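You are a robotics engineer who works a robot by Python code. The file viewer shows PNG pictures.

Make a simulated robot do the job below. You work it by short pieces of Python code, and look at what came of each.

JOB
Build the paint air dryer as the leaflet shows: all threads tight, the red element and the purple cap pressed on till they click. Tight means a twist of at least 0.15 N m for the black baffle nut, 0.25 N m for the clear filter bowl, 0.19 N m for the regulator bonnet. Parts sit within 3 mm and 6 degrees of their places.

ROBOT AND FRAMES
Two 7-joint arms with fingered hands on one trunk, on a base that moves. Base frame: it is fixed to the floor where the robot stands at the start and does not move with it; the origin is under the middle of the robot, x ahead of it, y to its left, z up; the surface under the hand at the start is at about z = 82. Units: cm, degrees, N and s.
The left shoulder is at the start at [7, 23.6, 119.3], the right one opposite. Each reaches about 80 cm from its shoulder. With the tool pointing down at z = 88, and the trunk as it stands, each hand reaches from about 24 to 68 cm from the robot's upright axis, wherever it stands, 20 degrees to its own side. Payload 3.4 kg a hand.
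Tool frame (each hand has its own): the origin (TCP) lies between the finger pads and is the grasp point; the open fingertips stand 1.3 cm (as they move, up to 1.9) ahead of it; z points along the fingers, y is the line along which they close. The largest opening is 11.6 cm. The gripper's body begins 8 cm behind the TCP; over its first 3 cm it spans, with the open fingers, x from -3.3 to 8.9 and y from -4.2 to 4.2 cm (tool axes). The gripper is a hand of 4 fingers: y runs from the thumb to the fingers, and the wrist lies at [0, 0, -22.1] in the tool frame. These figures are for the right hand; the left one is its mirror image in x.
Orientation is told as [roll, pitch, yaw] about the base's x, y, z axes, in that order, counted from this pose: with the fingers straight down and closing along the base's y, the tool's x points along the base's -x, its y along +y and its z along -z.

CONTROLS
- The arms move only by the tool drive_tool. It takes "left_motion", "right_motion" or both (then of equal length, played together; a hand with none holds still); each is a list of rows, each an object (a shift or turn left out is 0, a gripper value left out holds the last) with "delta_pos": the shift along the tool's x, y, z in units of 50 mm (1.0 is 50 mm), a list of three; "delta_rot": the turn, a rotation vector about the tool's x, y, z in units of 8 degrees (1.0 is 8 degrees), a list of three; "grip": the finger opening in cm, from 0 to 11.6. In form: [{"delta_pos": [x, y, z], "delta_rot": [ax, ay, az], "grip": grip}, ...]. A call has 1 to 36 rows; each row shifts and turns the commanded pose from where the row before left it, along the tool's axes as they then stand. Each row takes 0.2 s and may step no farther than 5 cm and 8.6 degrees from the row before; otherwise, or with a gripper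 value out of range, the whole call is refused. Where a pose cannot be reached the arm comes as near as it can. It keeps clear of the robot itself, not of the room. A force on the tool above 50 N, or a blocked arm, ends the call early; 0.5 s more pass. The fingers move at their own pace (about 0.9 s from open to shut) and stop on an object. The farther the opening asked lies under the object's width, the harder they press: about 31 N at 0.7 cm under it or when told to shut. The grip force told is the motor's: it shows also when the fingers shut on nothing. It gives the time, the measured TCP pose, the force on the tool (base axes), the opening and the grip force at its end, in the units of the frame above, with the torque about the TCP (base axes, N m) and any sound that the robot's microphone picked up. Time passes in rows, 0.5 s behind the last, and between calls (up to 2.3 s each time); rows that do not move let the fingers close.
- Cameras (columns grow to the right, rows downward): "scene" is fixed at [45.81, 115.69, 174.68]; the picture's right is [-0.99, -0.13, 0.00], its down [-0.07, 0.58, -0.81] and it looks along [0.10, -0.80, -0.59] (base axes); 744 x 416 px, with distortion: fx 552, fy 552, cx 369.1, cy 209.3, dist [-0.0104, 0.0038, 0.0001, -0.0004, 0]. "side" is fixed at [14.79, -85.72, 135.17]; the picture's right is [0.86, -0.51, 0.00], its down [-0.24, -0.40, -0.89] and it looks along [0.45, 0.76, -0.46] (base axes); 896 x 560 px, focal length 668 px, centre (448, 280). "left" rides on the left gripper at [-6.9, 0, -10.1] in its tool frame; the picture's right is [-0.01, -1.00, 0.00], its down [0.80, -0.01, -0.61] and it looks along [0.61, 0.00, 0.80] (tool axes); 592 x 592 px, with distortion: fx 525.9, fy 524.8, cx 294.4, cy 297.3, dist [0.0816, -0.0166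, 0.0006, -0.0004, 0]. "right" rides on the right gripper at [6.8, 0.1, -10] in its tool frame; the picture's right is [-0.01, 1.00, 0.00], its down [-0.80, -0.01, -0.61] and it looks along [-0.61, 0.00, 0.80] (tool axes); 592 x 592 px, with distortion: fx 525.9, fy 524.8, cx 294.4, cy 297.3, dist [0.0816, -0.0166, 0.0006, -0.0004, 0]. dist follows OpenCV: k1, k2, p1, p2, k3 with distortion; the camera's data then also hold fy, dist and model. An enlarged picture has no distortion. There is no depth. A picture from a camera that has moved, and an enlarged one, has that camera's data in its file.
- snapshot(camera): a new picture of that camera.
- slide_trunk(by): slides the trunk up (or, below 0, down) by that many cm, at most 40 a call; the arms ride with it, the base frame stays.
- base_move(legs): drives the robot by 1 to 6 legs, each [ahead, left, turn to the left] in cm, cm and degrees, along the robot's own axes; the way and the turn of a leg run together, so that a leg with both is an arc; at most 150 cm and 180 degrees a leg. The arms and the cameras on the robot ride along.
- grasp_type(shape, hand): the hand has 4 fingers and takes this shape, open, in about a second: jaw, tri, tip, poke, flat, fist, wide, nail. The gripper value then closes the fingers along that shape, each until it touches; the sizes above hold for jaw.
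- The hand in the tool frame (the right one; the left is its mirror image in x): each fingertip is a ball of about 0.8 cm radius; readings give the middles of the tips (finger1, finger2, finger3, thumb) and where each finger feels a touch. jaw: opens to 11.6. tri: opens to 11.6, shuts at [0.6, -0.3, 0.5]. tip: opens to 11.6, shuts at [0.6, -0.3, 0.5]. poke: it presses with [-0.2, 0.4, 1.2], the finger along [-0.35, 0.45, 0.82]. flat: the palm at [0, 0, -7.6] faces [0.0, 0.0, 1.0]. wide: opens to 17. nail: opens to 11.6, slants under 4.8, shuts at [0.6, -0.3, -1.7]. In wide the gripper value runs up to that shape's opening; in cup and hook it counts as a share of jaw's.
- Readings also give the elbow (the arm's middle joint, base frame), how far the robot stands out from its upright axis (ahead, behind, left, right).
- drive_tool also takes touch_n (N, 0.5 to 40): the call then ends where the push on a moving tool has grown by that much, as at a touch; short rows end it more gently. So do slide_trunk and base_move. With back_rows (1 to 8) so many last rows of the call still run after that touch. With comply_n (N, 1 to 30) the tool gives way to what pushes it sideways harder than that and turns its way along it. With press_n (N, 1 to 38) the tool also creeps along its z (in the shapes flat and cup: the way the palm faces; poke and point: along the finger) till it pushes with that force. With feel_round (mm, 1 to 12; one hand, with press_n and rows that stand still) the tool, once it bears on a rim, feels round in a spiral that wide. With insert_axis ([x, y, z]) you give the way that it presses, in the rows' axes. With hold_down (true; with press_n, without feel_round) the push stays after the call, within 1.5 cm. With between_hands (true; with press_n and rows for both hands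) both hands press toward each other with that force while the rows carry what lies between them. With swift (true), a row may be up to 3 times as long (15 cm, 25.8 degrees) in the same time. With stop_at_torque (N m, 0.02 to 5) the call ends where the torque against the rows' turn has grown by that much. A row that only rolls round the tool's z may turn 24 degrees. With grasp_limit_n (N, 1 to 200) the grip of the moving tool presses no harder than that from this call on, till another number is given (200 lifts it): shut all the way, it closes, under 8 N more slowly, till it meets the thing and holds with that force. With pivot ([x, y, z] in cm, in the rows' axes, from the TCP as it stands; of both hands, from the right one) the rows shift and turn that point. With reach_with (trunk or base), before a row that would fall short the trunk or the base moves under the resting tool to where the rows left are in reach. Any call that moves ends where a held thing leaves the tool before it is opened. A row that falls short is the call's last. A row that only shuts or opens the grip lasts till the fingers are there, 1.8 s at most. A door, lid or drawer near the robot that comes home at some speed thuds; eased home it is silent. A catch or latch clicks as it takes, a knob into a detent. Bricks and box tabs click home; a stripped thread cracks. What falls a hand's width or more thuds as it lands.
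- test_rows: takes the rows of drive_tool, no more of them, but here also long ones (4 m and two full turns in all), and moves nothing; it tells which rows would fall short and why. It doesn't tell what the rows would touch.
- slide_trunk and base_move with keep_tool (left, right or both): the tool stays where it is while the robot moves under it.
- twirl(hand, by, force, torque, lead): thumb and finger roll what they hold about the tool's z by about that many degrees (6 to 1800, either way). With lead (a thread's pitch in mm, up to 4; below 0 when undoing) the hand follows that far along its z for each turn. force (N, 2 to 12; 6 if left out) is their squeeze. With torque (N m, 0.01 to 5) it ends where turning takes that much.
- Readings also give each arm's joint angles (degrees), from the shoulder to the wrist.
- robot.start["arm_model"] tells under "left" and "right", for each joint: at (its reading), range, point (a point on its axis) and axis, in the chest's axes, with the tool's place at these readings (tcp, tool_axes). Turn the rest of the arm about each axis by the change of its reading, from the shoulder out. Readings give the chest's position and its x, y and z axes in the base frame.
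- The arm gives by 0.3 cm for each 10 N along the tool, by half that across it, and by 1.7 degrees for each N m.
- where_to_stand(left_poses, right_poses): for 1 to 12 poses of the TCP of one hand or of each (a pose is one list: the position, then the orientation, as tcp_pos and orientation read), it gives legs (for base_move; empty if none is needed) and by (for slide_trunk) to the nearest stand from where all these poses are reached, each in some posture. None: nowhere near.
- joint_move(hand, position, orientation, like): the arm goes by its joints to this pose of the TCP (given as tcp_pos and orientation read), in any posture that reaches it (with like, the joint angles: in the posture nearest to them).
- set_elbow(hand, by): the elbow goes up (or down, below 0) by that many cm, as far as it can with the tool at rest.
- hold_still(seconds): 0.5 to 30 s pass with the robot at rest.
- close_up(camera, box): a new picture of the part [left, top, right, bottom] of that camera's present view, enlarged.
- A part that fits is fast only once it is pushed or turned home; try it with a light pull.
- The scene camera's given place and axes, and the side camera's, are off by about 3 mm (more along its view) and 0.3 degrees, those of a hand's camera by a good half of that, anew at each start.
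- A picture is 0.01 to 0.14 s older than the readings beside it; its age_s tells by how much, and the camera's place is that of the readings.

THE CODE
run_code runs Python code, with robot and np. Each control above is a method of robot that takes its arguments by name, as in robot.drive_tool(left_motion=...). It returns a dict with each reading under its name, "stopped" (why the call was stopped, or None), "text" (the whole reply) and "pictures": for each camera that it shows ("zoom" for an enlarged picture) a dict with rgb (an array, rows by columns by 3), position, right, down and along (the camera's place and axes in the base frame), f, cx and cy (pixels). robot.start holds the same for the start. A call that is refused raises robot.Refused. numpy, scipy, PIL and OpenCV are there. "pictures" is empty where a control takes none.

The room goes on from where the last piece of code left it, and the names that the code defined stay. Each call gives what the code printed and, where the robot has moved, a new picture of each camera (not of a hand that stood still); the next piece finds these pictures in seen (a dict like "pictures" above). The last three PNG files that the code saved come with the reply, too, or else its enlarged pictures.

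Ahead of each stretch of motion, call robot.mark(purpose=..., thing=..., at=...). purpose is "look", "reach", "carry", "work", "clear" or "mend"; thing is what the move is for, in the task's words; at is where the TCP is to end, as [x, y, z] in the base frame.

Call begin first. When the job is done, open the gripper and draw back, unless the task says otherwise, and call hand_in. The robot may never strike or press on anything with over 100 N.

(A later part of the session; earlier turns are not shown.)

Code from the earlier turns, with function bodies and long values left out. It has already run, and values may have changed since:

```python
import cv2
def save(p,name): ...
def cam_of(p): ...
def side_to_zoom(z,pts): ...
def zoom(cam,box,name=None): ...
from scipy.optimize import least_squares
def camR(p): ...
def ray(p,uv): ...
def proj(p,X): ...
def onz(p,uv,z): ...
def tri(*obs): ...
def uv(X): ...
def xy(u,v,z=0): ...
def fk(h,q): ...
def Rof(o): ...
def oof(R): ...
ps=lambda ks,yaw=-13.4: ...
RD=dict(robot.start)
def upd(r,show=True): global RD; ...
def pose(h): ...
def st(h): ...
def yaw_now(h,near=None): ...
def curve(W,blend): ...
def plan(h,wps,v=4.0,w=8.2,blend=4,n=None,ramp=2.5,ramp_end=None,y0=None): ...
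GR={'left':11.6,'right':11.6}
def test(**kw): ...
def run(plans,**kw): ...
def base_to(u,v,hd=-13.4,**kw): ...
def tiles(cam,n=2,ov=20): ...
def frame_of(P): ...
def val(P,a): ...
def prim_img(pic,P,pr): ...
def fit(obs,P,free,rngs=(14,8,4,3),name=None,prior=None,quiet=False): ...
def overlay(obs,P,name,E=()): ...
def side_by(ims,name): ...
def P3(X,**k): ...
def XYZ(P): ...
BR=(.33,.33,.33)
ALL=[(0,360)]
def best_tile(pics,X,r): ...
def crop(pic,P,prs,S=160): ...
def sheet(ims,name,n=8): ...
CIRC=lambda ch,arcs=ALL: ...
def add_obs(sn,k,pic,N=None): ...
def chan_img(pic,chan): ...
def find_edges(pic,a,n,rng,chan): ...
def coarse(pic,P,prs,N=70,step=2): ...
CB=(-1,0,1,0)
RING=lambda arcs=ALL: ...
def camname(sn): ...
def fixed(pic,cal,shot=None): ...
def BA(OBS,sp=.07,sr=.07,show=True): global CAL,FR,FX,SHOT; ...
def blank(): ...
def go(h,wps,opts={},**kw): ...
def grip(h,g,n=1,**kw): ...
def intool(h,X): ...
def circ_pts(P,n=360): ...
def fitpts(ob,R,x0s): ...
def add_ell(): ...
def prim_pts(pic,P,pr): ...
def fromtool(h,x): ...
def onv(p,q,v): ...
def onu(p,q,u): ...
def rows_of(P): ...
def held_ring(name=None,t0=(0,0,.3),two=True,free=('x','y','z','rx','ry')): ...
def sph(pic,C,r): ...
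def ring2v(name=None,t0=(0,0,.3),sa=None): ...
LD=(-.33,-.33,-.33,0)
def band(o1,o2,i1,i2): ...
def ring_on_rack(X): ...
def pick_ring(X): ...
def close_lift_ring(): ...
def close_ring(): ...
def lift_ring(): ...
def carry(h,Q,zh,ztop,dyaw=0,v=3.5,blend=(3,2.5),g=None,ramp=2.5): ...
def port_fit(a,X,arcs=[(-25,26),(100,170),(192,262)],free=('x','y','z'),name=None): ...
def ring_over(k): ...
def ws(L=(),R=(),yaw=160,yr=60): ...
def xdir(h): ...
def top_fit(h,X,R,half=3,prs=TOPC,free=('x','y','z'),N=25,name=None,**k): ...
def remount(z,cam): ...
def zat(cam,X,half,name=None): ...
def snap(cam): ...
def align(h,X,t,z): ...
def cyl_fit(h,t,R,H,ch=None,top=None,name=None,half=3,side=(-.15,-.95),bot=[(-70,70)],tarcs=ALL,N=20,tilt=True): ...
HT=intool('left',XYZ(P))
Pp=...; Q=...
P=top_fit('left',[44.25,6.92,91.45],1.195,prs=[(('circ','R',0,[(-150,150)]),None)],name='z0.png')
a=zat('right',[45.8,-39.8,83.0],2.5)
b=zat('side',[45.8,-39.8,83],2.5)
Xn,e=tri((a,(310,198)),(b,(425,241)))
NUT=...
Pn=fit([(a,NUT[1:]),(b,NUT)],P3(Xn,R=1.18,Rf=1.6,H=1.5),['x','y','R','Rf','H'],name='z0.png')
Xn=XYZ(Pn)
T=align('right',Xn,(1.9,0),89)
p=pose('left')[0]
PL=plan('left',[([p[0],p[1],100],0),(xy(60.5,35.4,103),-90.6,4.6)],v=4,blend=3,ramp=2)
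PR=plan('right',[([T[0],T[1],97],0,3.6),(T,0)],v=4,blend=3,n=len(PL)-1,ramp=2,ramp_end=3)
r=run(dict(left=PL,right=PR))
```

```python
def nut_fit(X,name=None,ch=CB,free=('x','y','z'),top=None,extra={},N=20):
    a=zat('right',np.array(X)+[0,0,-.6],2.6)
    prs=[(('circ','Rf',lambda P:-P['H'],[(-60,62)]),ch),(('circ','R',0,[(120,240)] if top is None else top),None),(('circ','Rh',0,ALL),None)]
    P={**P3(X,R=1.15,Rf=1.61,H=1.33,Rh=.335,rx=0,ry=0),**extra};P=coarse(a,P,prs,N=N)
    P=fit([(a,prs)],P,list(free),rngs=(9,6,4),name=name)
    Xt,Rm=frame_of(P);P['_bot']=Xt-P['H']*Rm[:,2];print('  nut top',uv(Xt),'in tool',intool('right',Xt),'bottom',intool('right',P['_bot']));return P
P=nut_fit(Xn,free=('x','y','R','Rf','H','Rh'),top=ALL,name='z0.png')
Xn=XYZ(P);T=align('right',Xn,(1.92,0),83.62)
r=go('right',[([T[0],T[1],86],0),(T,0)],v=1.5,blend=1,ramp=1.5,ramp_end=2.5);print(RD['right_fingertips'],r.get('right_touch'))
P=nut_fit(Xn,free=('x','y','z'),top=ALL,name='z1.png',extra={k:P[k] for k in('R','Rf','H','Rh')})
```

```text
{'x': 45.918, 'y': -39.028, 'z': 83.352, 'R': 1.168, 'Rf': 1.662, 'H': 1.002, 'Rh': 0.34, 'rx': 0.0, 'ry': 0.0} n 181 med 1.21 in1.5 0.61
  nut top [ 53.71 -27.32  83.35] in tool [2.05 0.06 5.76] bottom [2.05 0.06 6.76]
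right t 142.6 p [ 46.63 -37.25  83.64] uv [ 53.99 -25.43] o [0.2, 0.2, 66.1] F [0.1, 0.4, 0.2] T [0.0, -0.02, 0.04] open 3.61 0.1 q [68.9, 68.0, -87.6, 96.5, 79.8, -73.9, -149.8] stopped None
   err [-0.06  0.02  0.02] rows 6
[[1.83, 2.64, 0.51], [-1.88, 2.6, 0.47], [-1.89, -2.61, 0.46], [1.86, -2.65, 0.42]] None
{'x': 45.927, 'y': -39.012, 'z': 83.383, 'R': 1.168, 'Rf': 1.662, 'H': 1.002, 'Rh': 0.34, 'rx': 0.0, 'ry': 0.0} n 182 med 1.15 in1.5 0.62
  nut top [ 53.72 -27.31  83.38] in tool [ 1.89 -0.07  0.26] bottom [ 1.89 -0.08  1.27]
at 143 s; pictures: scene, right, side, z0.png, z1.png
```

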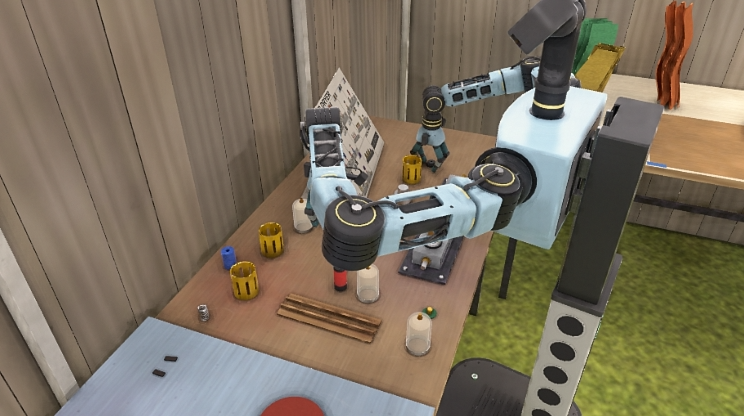

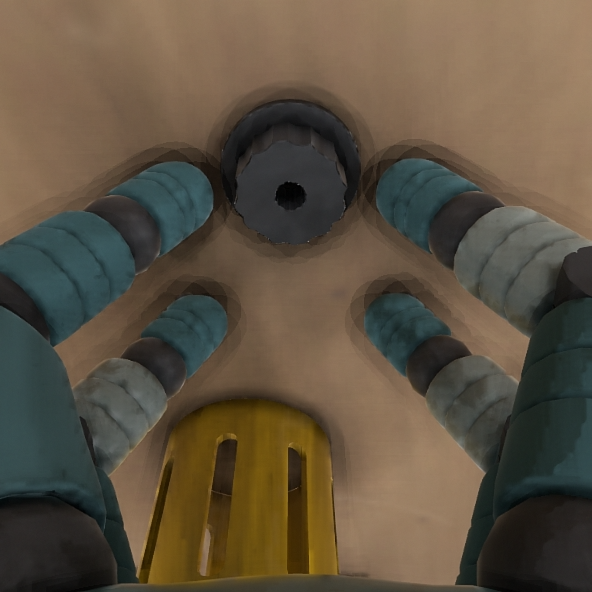

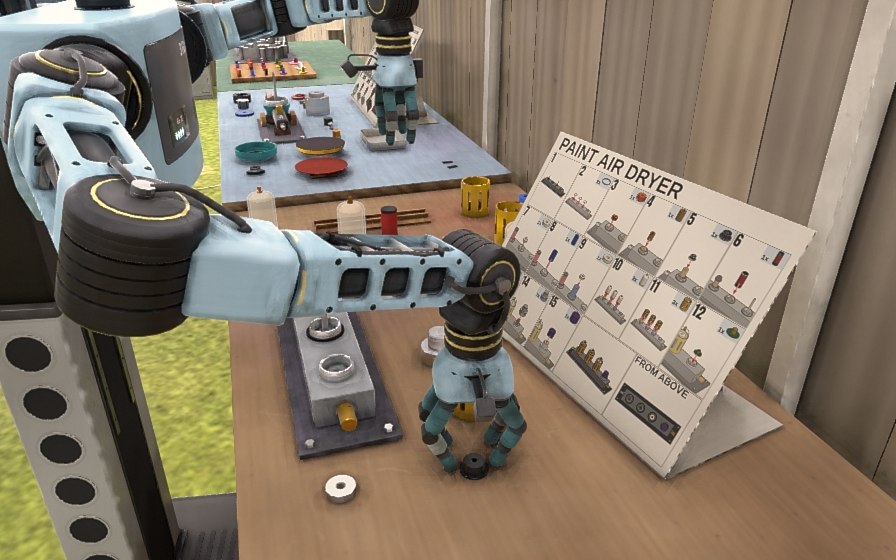

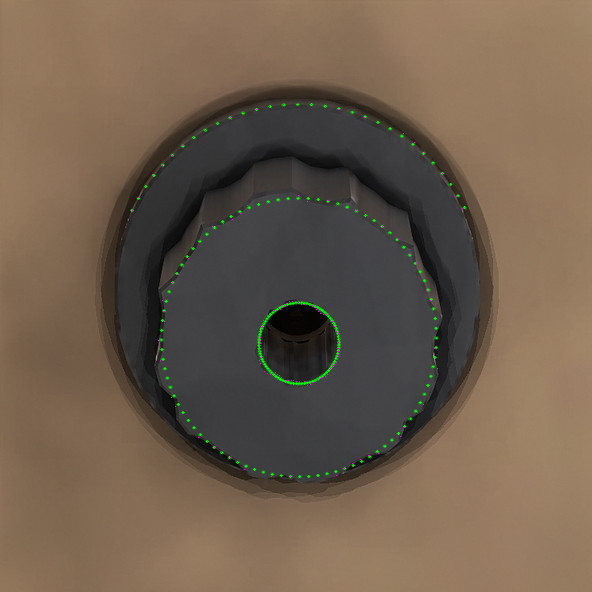

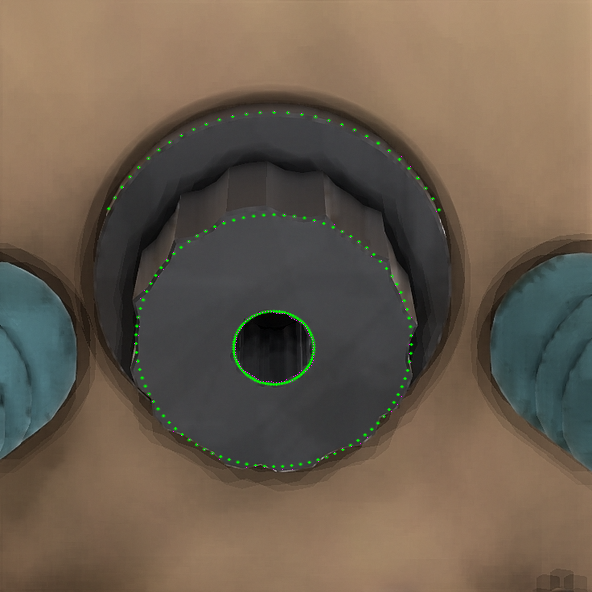

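```python
def tip_fit(h,name=None):
    a=zat(h,fromtool(h,[0,0,.4]),4.6);out=[];im=a['rgb'].copy();p,R=pose(h)
    for t in RD[h+'_fingertips']:
        C=p+R@np.array(t);E=None
        for rng in(14,8,4):
            def pts(C):
                d=C-a['position'];D=np.linalg.norm(d);d=d/D;e1=-np.sign(t[1])*R[:,1];e1=e1-d*(e1@d);e1/=np.linalg.norm(e1);e2=np.cross(d,e1)
                ax=R@np.array([0,-np.sign(t[1])*.6,.8]);an=np.arctan2(ax@e2,ax@e1)
                u=(an+np.radians(np.arange(-70,71,5)))[:,None];q=proj(a,C+.78*(np.cos(u)*e1+np.sin(u)*e2));n=q-proj(a,C);return q,n/np.linalg.norm(n,axis=1)[:,None]
            q,n=pts(C);e,ok=find_edges(a,q,n,rng,(-1,.5,.5,0))
            f=lambda x:((e-pts(C+R@[x[0],x[1],0])[0])*n).sum(1)[ok]
            x=least_squares(f,[0,0],loss='cauchy').x;C=C+R@[x[0],x[1],0]
        out.append(intool(h,C))
        for w in pts(C)[0]: cv2.circle(im,(int(w[0]),int(w[1])),1,(0,255,0),-1)
    print(h,np.array(out).round(2).tolist(),RD[h+'_fingertips']);return im
side_by([tip_fit('left'),tip_fit('right')],'z0.png')
```

```text
left [[-1.87, 3.12, 0.4], [1.92, 3.09, 0.52], [1.87, -3.04, 0.48], [-1.76, -3.14, 0.57]] [[-1.9, 3.09, 0.4], [1.91, 3.09, 0.52], [1.87, -3.09, 0.48], [-1.77, -3.12, 0.57]]
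right [[1.77, 2.59, 0.51], [-1.87, 2.58, 0.47], [-1.85, -2.57, 0.46], [1.81, -2.55, 0.42]] [[1.83, 2.64, 0.51], [-1.88, 2.6, 0.47], [-1.89, -2.61, 0.46], [1.86, -2.65, 0.42]]
at 143 s; pictures: z0.png
```

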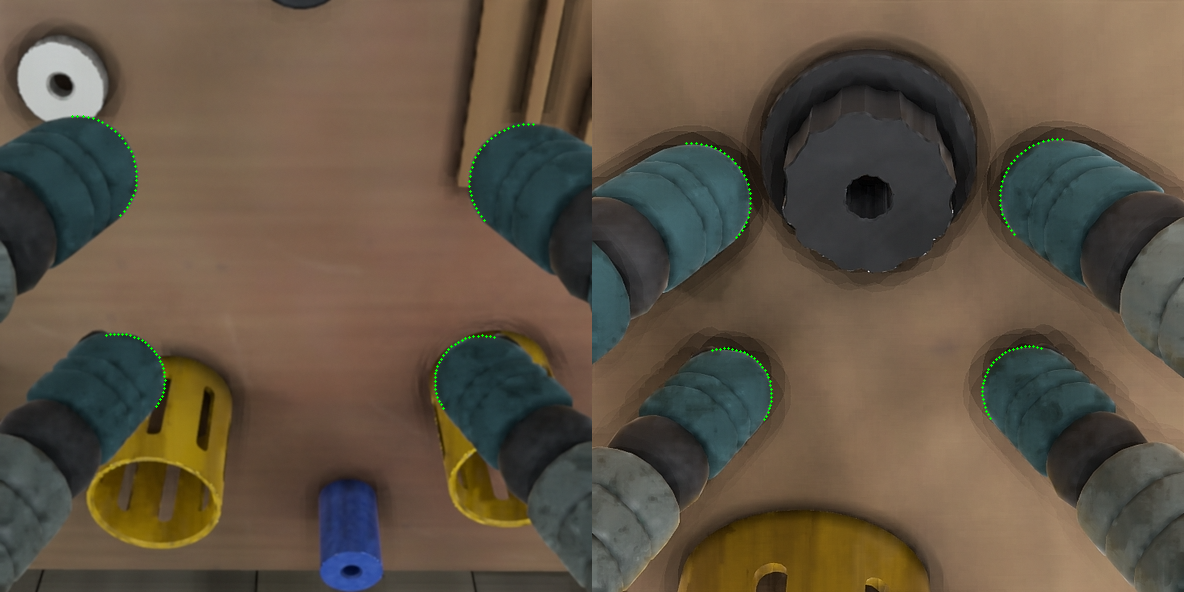

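```python
NX={k:P[k] for k in('R','Rf','H','Rh')}
r=upd(robot.drive_tool(right_motion=[dict(delta_pos=[0,0,.12/5],grip=3.0),dict(delta_pos=[0,0,0],grip=0)]+[dict(delta_pos=[0,0,0])]*3,grasp_limit_n=12));GR['right']=0;st('right');print(RD['right_fingertips'],r.get('right_touch'))
P=nut_fit(Xn,top=ALL,extra=NX)
if RD['right_gripper_force']>8:
    robot.mark(purpose="carry",thing="black baffle nut",at=[44.3,6.9,94])
    r=go('right',[(pose('right')[0]+[0,0,3],0)],v=1.2,ramp=2,ramp_end=1);print(r.get('right_touch'))
    P=nut_fit(fromtool('right',[1.88,0,.15]),top=ALL,extra=NX,name='z0.png',free=('x','y','z','rx','ry'))
    save(zat('side',XYZ(P),3),'z1.png')
```

```text
right t 144.8 p [ 46.7  -37.2   83.49] uv [ 54.05 -25.36] o [0.1, 0.2, 66.1] F [-0.1, 0.6, 0.5] T [-0.03, 0.01, 0.04] open 1.37 12.1 q [68.8, 67.8, -87.6, 96.3, 79.7, -73.8, -149.8] stopped None
[[1.92, 1.72, 0.46], [-1.86, 0.51, 0.38], [-1.93, -0.65, 0.32], [1.85, -1.77, 0.35]] [[1.88, 1.26, 0.45], None, None, [1.77, -1.29, 0.41]]
{'x': 45.965, 'y': -38.898, 'z': 83.381, 'R': 1.168, 'Rf': 1.662, 'H': 1.002, 'Rh': 0.34, 'rx': 0.0, 'ry': 0.0} n 180 med 1.18 in1.5 0.58
  nut top [ 53.73 -27.19  83.38] in tool [ 1.85 -0.02  0.12] bottom [ 1.85 -0.02  1.12]
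right t 146.5 p [ 46.7  -37.3   86.52] uv [ 54.07 -25.46] o [0.1, 0.2, 66.1] F [-0.2, 0.0, -0.3] T [0.01, 0.01, 0.0] open 1.38 11.6 q [71.1, 69.5, -85.6, 98.7, 81.2, -77.9, -149.8] stopped None
   err [ 0.   -0.1   0.03] rows 5
[[1.94, 1.15, 0.46], None, None, [1.86, -1.37, 0.5]]
{'x': 45.952, 'y': -38.997, 'z': 86.437, 'R': 1.168, 'Rf': 1.662, 'H': 1.002, 'Rh': 0.34, 'rx': 0.035, 'ry': 0.105} n 171 med 1.19 in1.5 0.58
  nut top [ 53.74 -27.29  86.44] in tool [ 1.85 -0.    0.09] bottom [ 1.85 -0.    1.09]
at 146 s; pictures: scene, right, side, z0.png, z1.png
```

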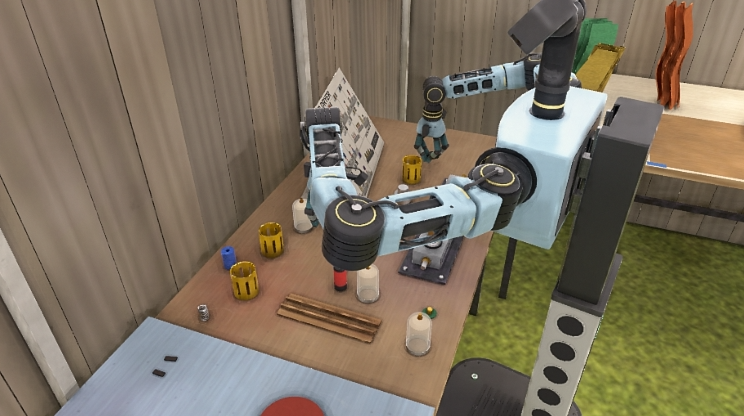

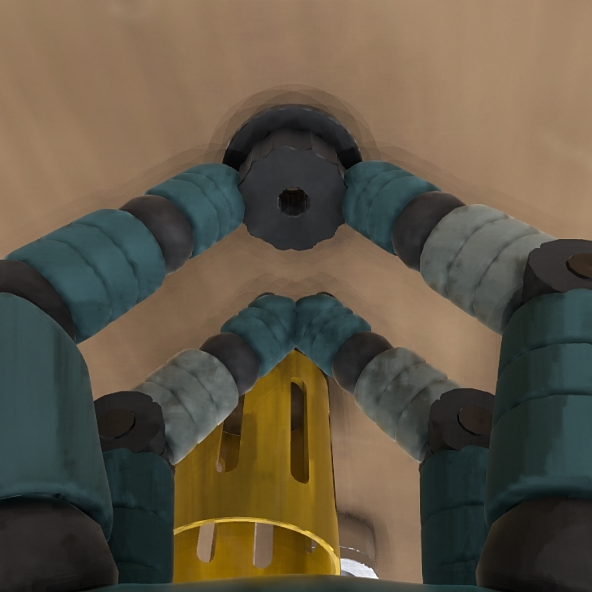

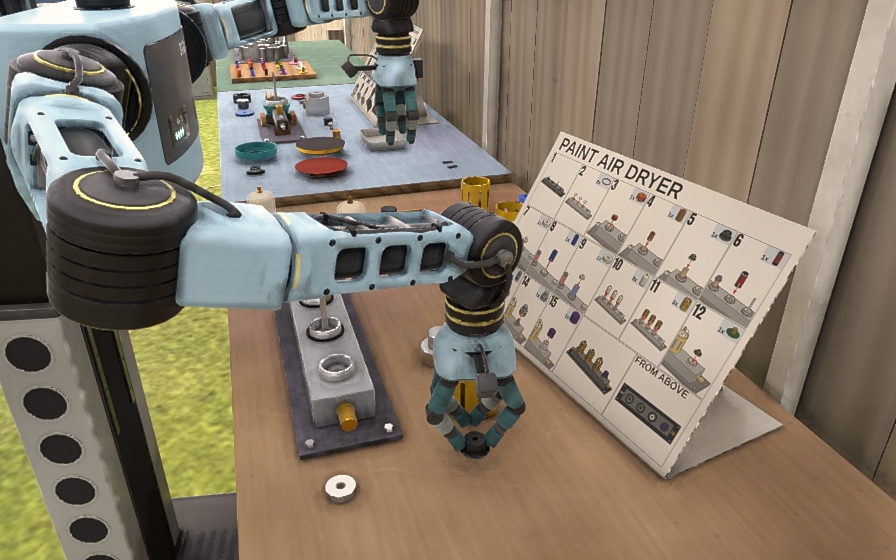

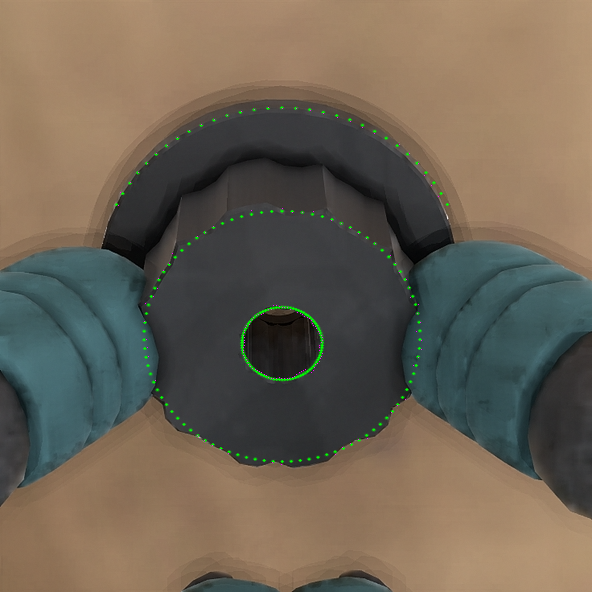

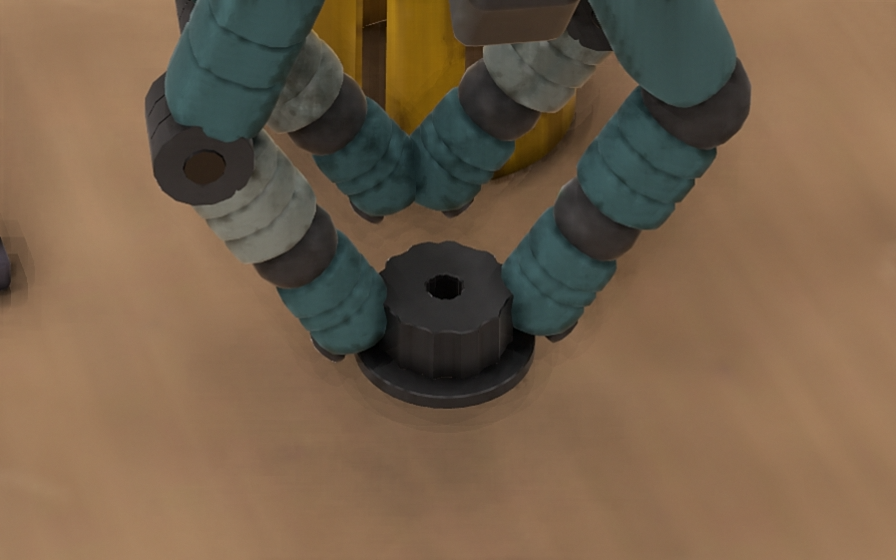

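```python
HT=intool('right',XYZ(P));Q=xy(41.4,16.97,88.35)
YN=140
T=Q-Rof([0,0,YN])@np.array([HT[0],HT[1],0])
r=carry('right',T,95.1,100,dyaw=YN-yaw_now('right'),v=4,blend=(4,2),ramp=2.5)
print([l for l in r['text'].split('\n') if 'allow' in l])
P=nut_fit(fromtool('right',HT),top=ALL,extra=NX,name='z0.png',free=('x','y','z','rx','ry'),ch=None)
Pp,prs=port_fit(zat('right',Q,3),Q,arcs=[(-100,100)],name='z1.png');print('offset',uv(XYZ(Pp)-XYZ(P)))
side_by([zat('side',Q+[0,0,5],3),zat('scene',Q+[0,0,5],3)],'z2.png')
```

```text
right t 151.5 p [42.68  8.02 94.97] uv [39.66 17.69] o [-0.2, 0.3, 139.9] F [0.6, -0.4, -0.4] T [0.0, 0.02, 0.0] open 1.38 11.7 q [84.9, 8.7, -91.6, 124.1, 84.1, -90.9, -137.9] stopped None
   err [-0.1  -0.08 -0.13] rows 19
["right joints allow a turn about the tool's z of: [310.0, -30.0]"]
{'x': 44.118, 'y': 6.847, 'z': 94.913, 'R': 1.168, 'Rf': 1.662, 'H': 1.002, 'Rh': 0.34, 'rx': 1.884, 'ry': -2.274} n 152 med 1.3 in1.5 0.59
  nut top [41.33 16.88 94.91] in tool [ 1.86 -0.03  0.07] bottom [ 1.86 -0.08  1.07]
{'x': 44.352, 'y': 6.773, 'z': 88.288, 'R': 2.0} n 42 med 0.44 in1.5 0.83
port [41.57 16.87 88.29]
offset [ 0.24 -0.02 -6.63]
at 152 s; pictures: scene, right, side, z0.png, z1.png, z2.png
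```

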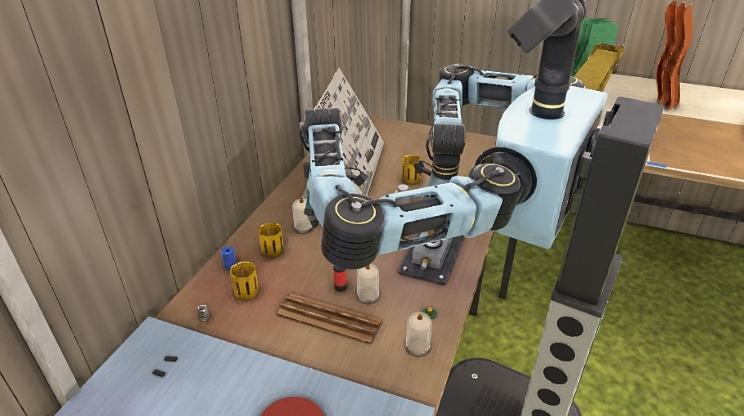

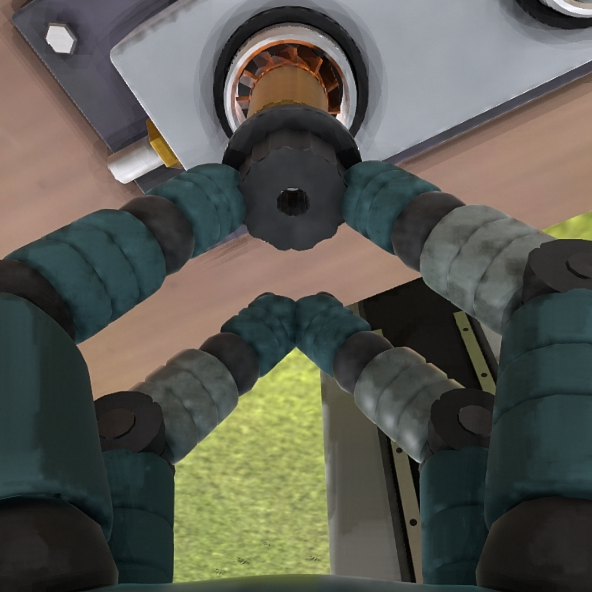

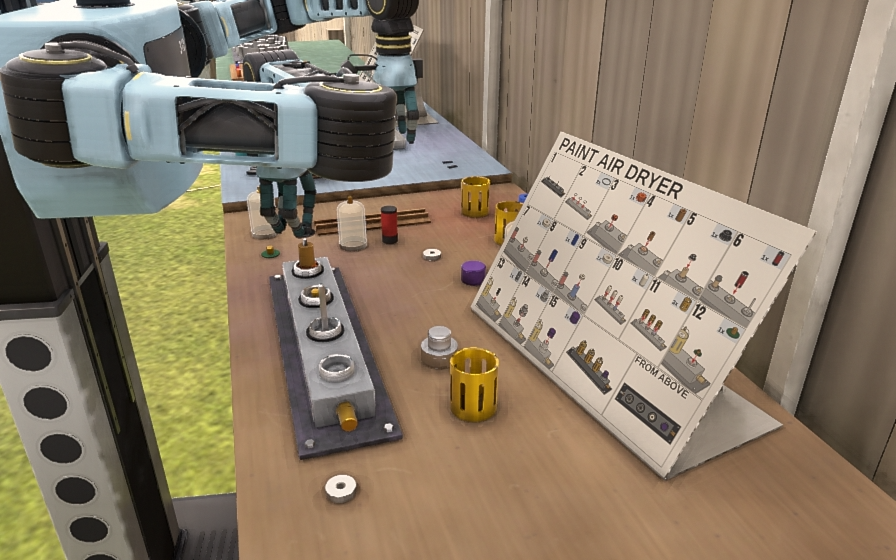

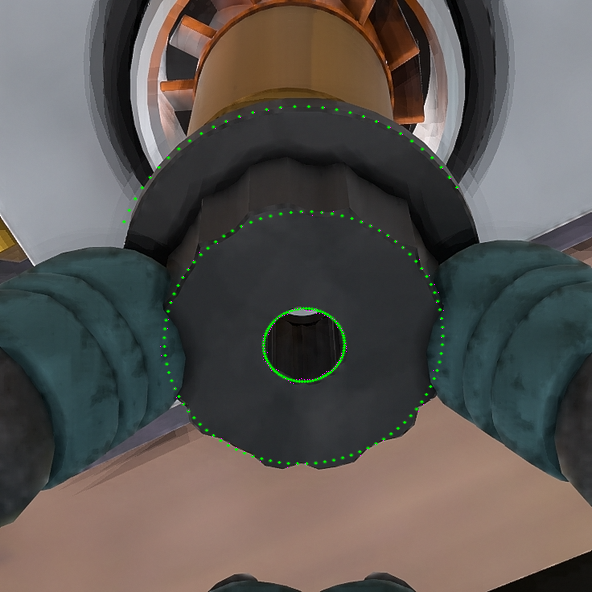

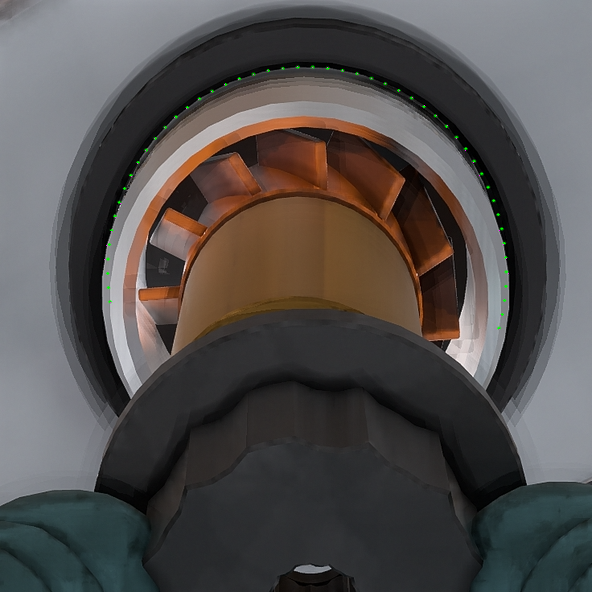

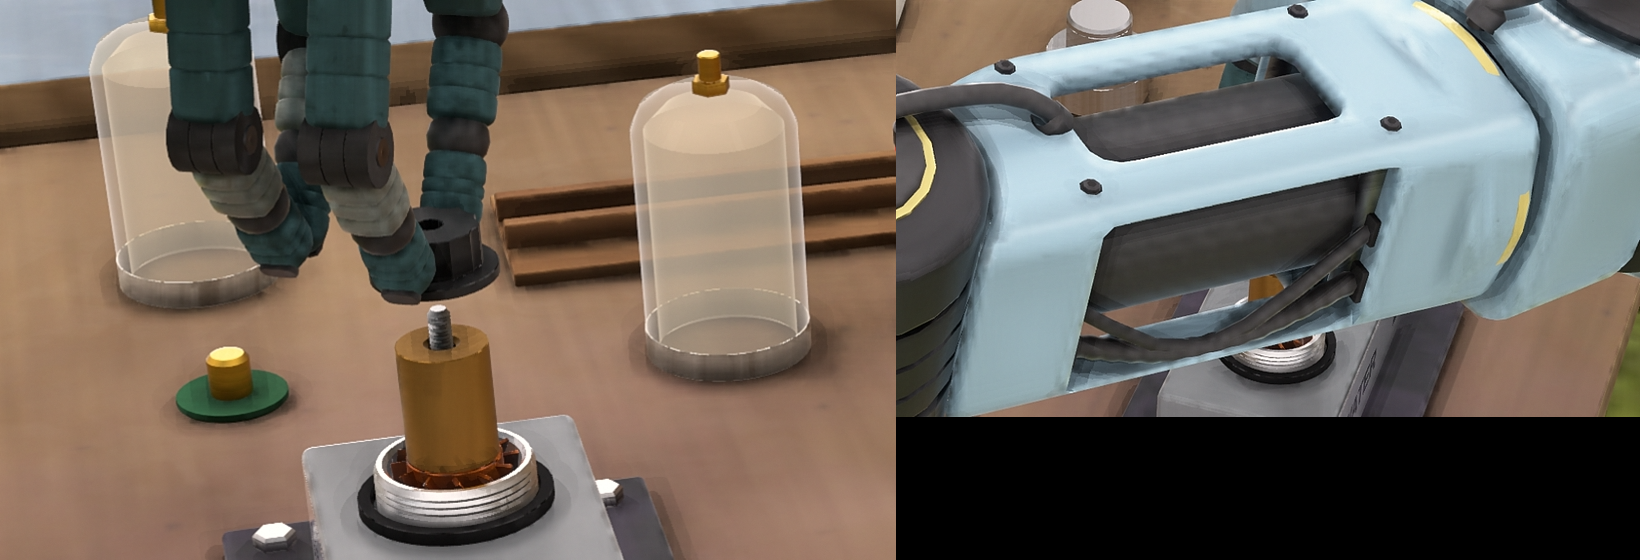

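```python
a=zat('right',Q,3)
RIM2=lambda arcs:[(('circ','R',0,arcs),BR)]
X0=onz(a,proj(a,XYZ(Pp))[0]+[0,26],88.33)
Pp=fit([(a,RIM2([(-95,95)]))],P3(X0,R=2.0),['x','y','z'],rngs=(7,4,3),name='z0.png');print(uv(XYZ(Pp)),'offset',uv(XYZ(Pp)-XYZ(P)))
Pq=fit([(a,RIM2([(-95,95)]))],P3(X0,R=2.0),['x','y'],rngs=(7,4,3));print(uv(XYZ(Pq)),'offset',uv(XYZ(Pq)-XYZ(P)))
b=zat('side',Q+[0,0,5],3)
print(uv(onv(b,(429,224),16.9)),uv(onv(b,(438,309),16.9)))
```

```text
{'x': 44.15, 'y': 6.932, 'z': 88.47, 'R': 2.0} n 36 med 0.56 in1.5 0.86
[41.34 16.97 88.47] offset [ 0.01  0.09 -6.44]
{'x': 44.138, 'y': 6.968, 'z': 88.33, 'R': 2.0} n 37 med 0.51 in1.5 0.95
[41.32 17.01 88.33] offset [-0.01  0.12 -6.58]
[41.51 16.9  94.93] [41.51 16.9  92.57]
at 152 s; pictures: z0.png
```

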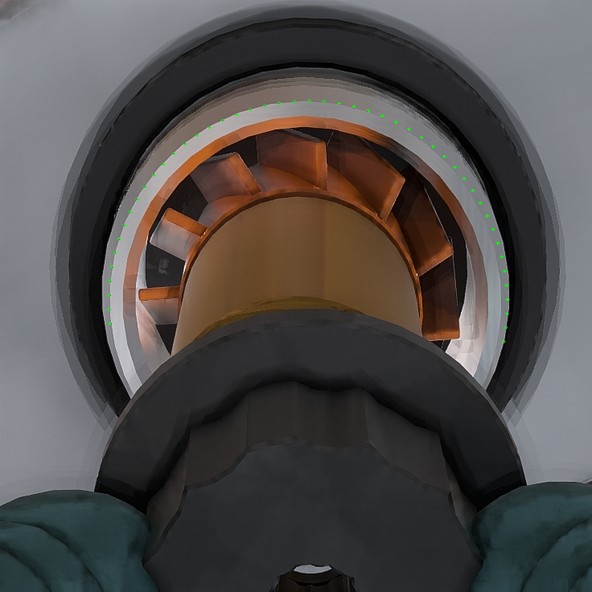

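```python
p=pose('right')[0];T=p+xy(0,.1,0);T[2]=92.8
r=go('right',[([T[0],T[1],94.6],0),(T,0)],v=.25,blend=.15,ramp=1,ramp_end=.5,opts=dict(touch_n=3.5));print(r.get('right_touch'))
def snd(r): print([l for l in r['text'].split('\n') if not l.startswith(('left_','right_','chest','trunk','robot x','stands','clock'))])
snd(r)
P=nut_fit(fromtool('right',HT),top=ALL,extra=NX,name='z0.png',free=('x','y','z'),ch=None)
save(zat('side',Q+[0,0,4],3),'z1.png')
```

```text
right t 154.1 p [42.69  8.14 93.32] uv [39.64 17.81] o [-0.1, 0.4, 139.9] F [-1.4, -2.0, 1.8] T [-0.06, 0.0, -0.04] open 1.38 12.3 q [83.6, 8.2, -93.9, 123.3, 81.8, -89.6, -138.0] stopped stopped in row 10 (right hand): the force on the tool changed by as much as was asked; the commanded pose now lies on the row's line, as far along as the tool got
   err [-0.01  0.02  0.52] rows 10
[[1.93, 1.27, 0.49], None, None, [1.76, -1.18, 0.34]]
["right joints allow a turn about the tool's z of: [320.0, -30.0]", "stopped in row 10 (right hand): the force on the tool changed by as much as was asked; the commanded pose now lies on the row's line, as far along as the tool got"]
{'x': 44.113, 'y': 6.946, 'z': 93.296, 'R': 1.168, 'Rf': 1.662, 'H': 1.002, 'Rh': 0.34, 'rx': 0.0, 'ry': 0.0} n 165 med 1.2 in1.5 0.6
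  nut top [41.3  16.98 93.3 ] in tool [ 1.86 -0.    0.04] bottom [ 1.85 -0.    1.04]
at 154 s; pictures: scene, right, side, z0.png, z1.png
```

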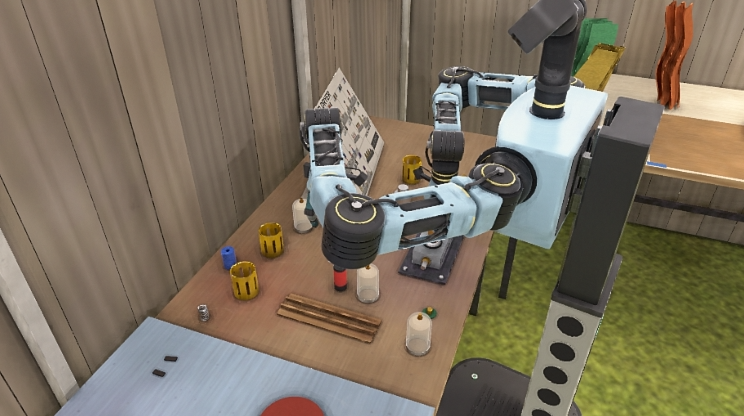

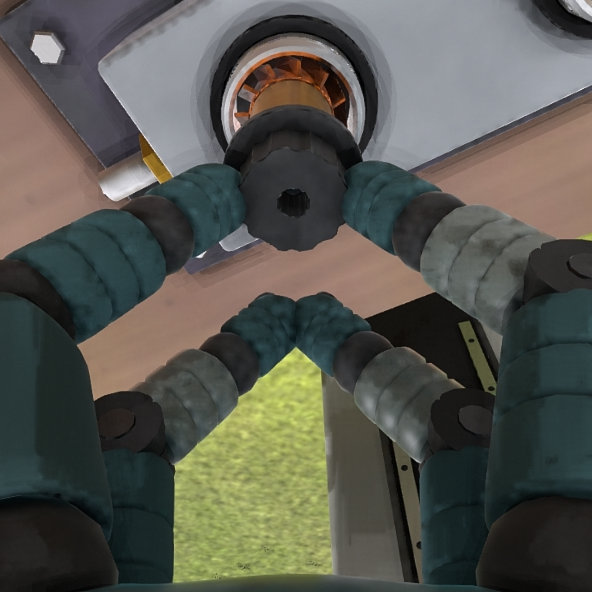

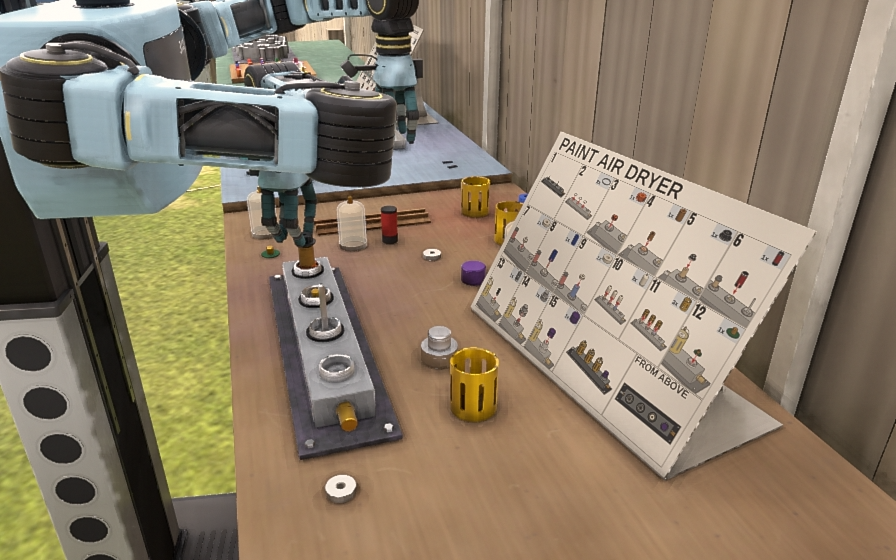

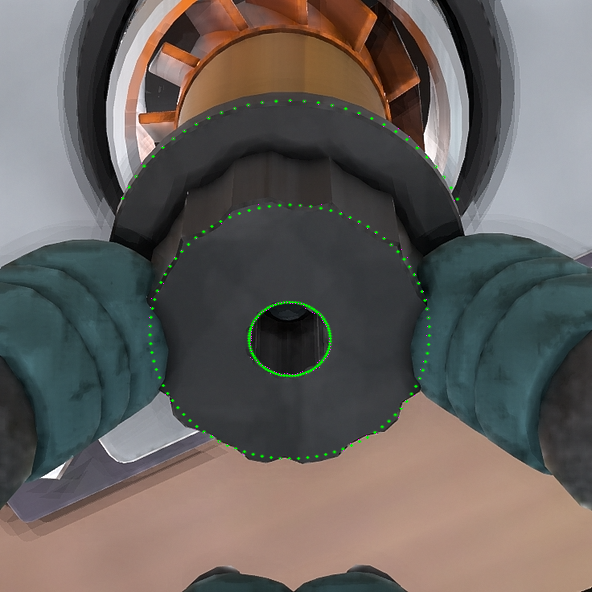

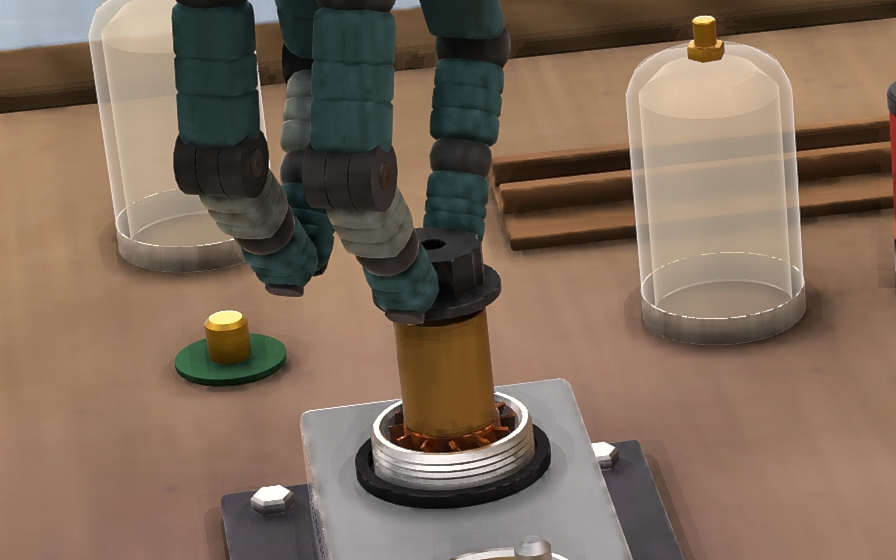

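```python
robot.mark(purpose="work",thing="black baffle nut",at=[42.7,8.1,92.8])
def turn(h,deg,step,pivot=None,**kw):
    n=int(np.ceil(abs(deg)/step));rows=[dict(delta_rot=[0,0,deg/n/8]) for i in range(n)]
    if pivot is not None: kw['pivot']=[float(x) for x in pivot]
    y0=RD[h+'_joint angles'][6]
    r=upd(robot.drive_tool(**{h+'_motion':rows},**kw));st(h);snd(r);print('  q7 moved',round(RD[h+'_joint angles'][6]-y0,1),r.get(h+'_touch'))
    if pivot is not None:
        F=np.array(RD[h+'_force']);d=pose(h)[1]@np.array(pivot)/100
        print('  axis at',uv(fromtool(h,pivot)),'torque about axis',(np.array(RD[h+'_wrist_torque'])-np.cross(d,F)).round(3))
    return r
PV=[1.86,0,0.5]
try: r=turn('right',150,15,pivot=PV,press_n=4,stop_at_torque=0.2)
except robot.Refused as e:
    print(e);r=turn('right',150,8.5,pivot=PV,press_n=4,stop_at_torque=0.2)
P=nut_fit(fromtool('right',HT),top=ALL,extra=NX,name='z0.png',free=('x','y','z'),ch=None)
save(zat('side',Q+[0,0,4],3),'z1.png')
```

```text
row 1 steps farther than a row can; nothing moved
right t 158.3 p [46.01  6.48 93.41] uv [43.26 16.97] o [0.0, 0.2, -9.9] F [3.0, 0.1, 4.1] T [0.01, 0.04, 0.04] open 1.38 11.6 q [73.4, 10.7, -86.1, 118.3, 75.9, -98.1, 2.5] stopped None
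["right joints allow a turn about the tool's z of: [170.0, -170.0]"]
  q7 moved 140.5 [[1.83, 1.23, 0.5], None, None, [1.81, -1.29, 0.55]]
  axis at [41.4  16.85 92.92] torque about axis [-0.   -0.02  0.05]
{'x': 44.212, 'y': 6.713, 'z': 93.403, 'R': 1.168, 'Rf': 1.662, 'H': 1.002, 'Rh': 0.34, 'rx': 0.0, 'ry': 0.0} n 181 med 1.22 in1.5 0.62
  nut top [41.45 16.78 93.4 ] in tool [ 1.81 -0.08  0.01] bottom [ 1.81 -0.08  1.02]
at 158 s; pictures: scene, right, side, z0.png, z1.png
```

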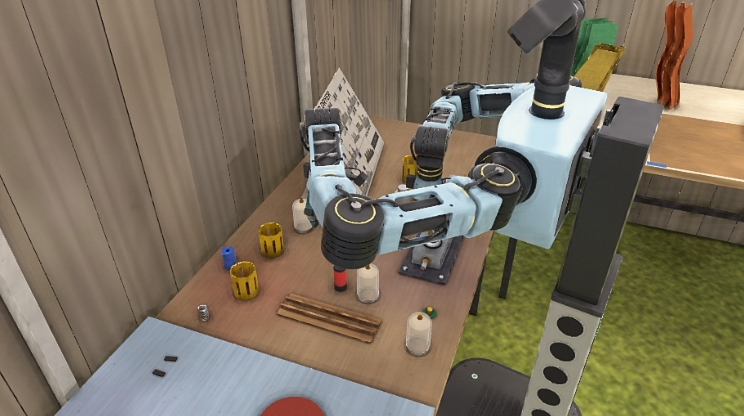

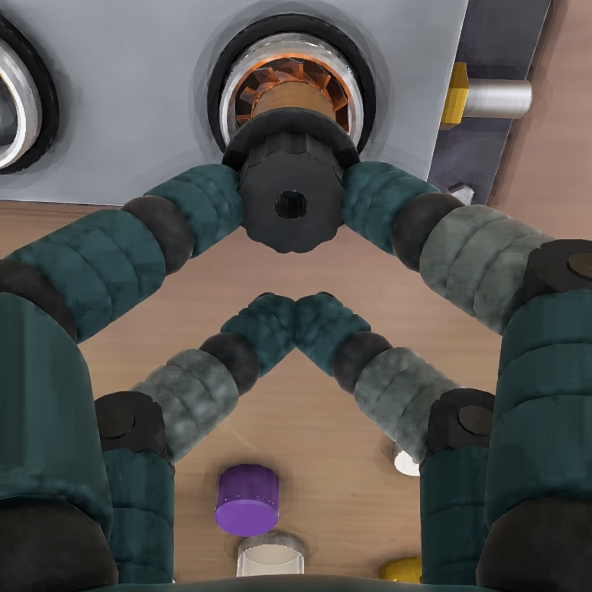

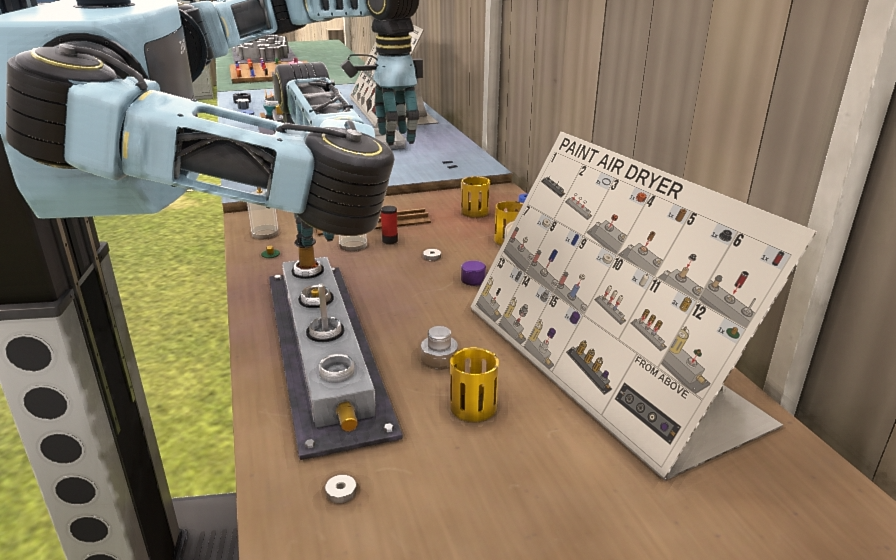

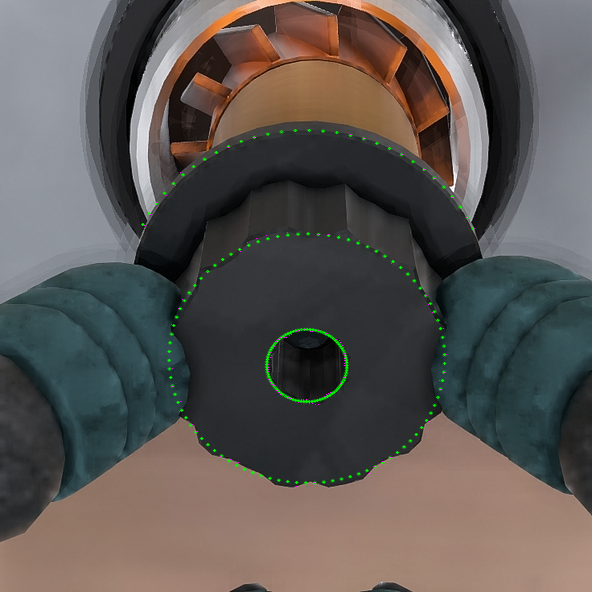

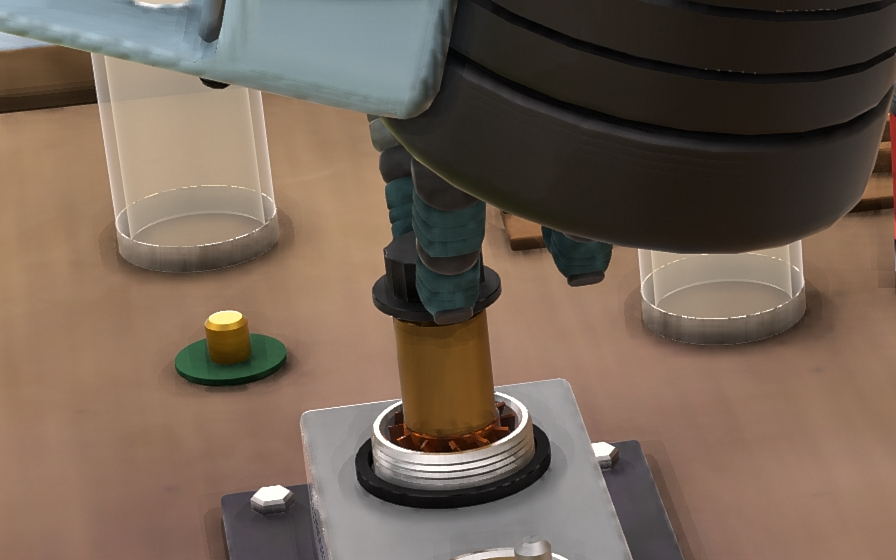

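```python
def nut_side(name=None,z0=None):
    global NZ
    b=zat('side',Q+[0,0,4],3)
    prs=[(('circ','Rf',0,[(-88,90)]),LD)]
    X=xy(41.52,16.96,NZ if z0 is None else z0)
    P=fit([(b,prs)],P3(X,Rf=1.62),['z'],rngs=(7,4,3),name=name,quiet=True);NZ=P['z'];print('flange bottom z',round(NZ,3));return b
NZ=91.9
b=nut_side()
r=turn('right',160,8.5,pivot=PV,press_n=4,stop_at_torque=0.2)
b=nut_side('z0.png')
P=nut_fit(fromtool('right',HT),top=ALL,extra=NX,name='z1.png',free=('x','y','z'),ch=None)
```

```text
flange bottom z 91.933
right t 162.8 p [42.36  6.52 93.23] uv [39.7  16.16] o [-0.1, 0.1, -170.1] F [0.3, -3.3, 4.9] T [-0.01, -0.11, -0.04] open 1.37 11.8 q [51.5, 9.0, -74.9, 126.1, 60.9, -116.6, 161.4] stopped None
["right joints allow a turn about the tool's z of: [10.0, -340.0]"]
  q7 moved 158.9 [[1.86, 1.34, 0.49], None, None, [1.87, -1.31, 0.54]]
  axis at [41.4  16.9  92.73] torque about axis [-0.01 -0.02  0.02]
flange bottom z 91.94
{'x': 44.115, 'y': 6.851, 'z': 93.159, 'R': 1.168, 'Rf': 1.662, 'H': 1.002, 'Rh': 0.34, 'rx': 0.0, 'ry': 0.0} n 166 med 1.42 in1.5 0.54
  nut top [41.33 16.89 93.16] in tool [ 1.79 -0.02  0.07] bottom [ 1.78 -0.02  1.08]
at 163 s; pictures: scene, right, side, z0.png, z1.png
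```

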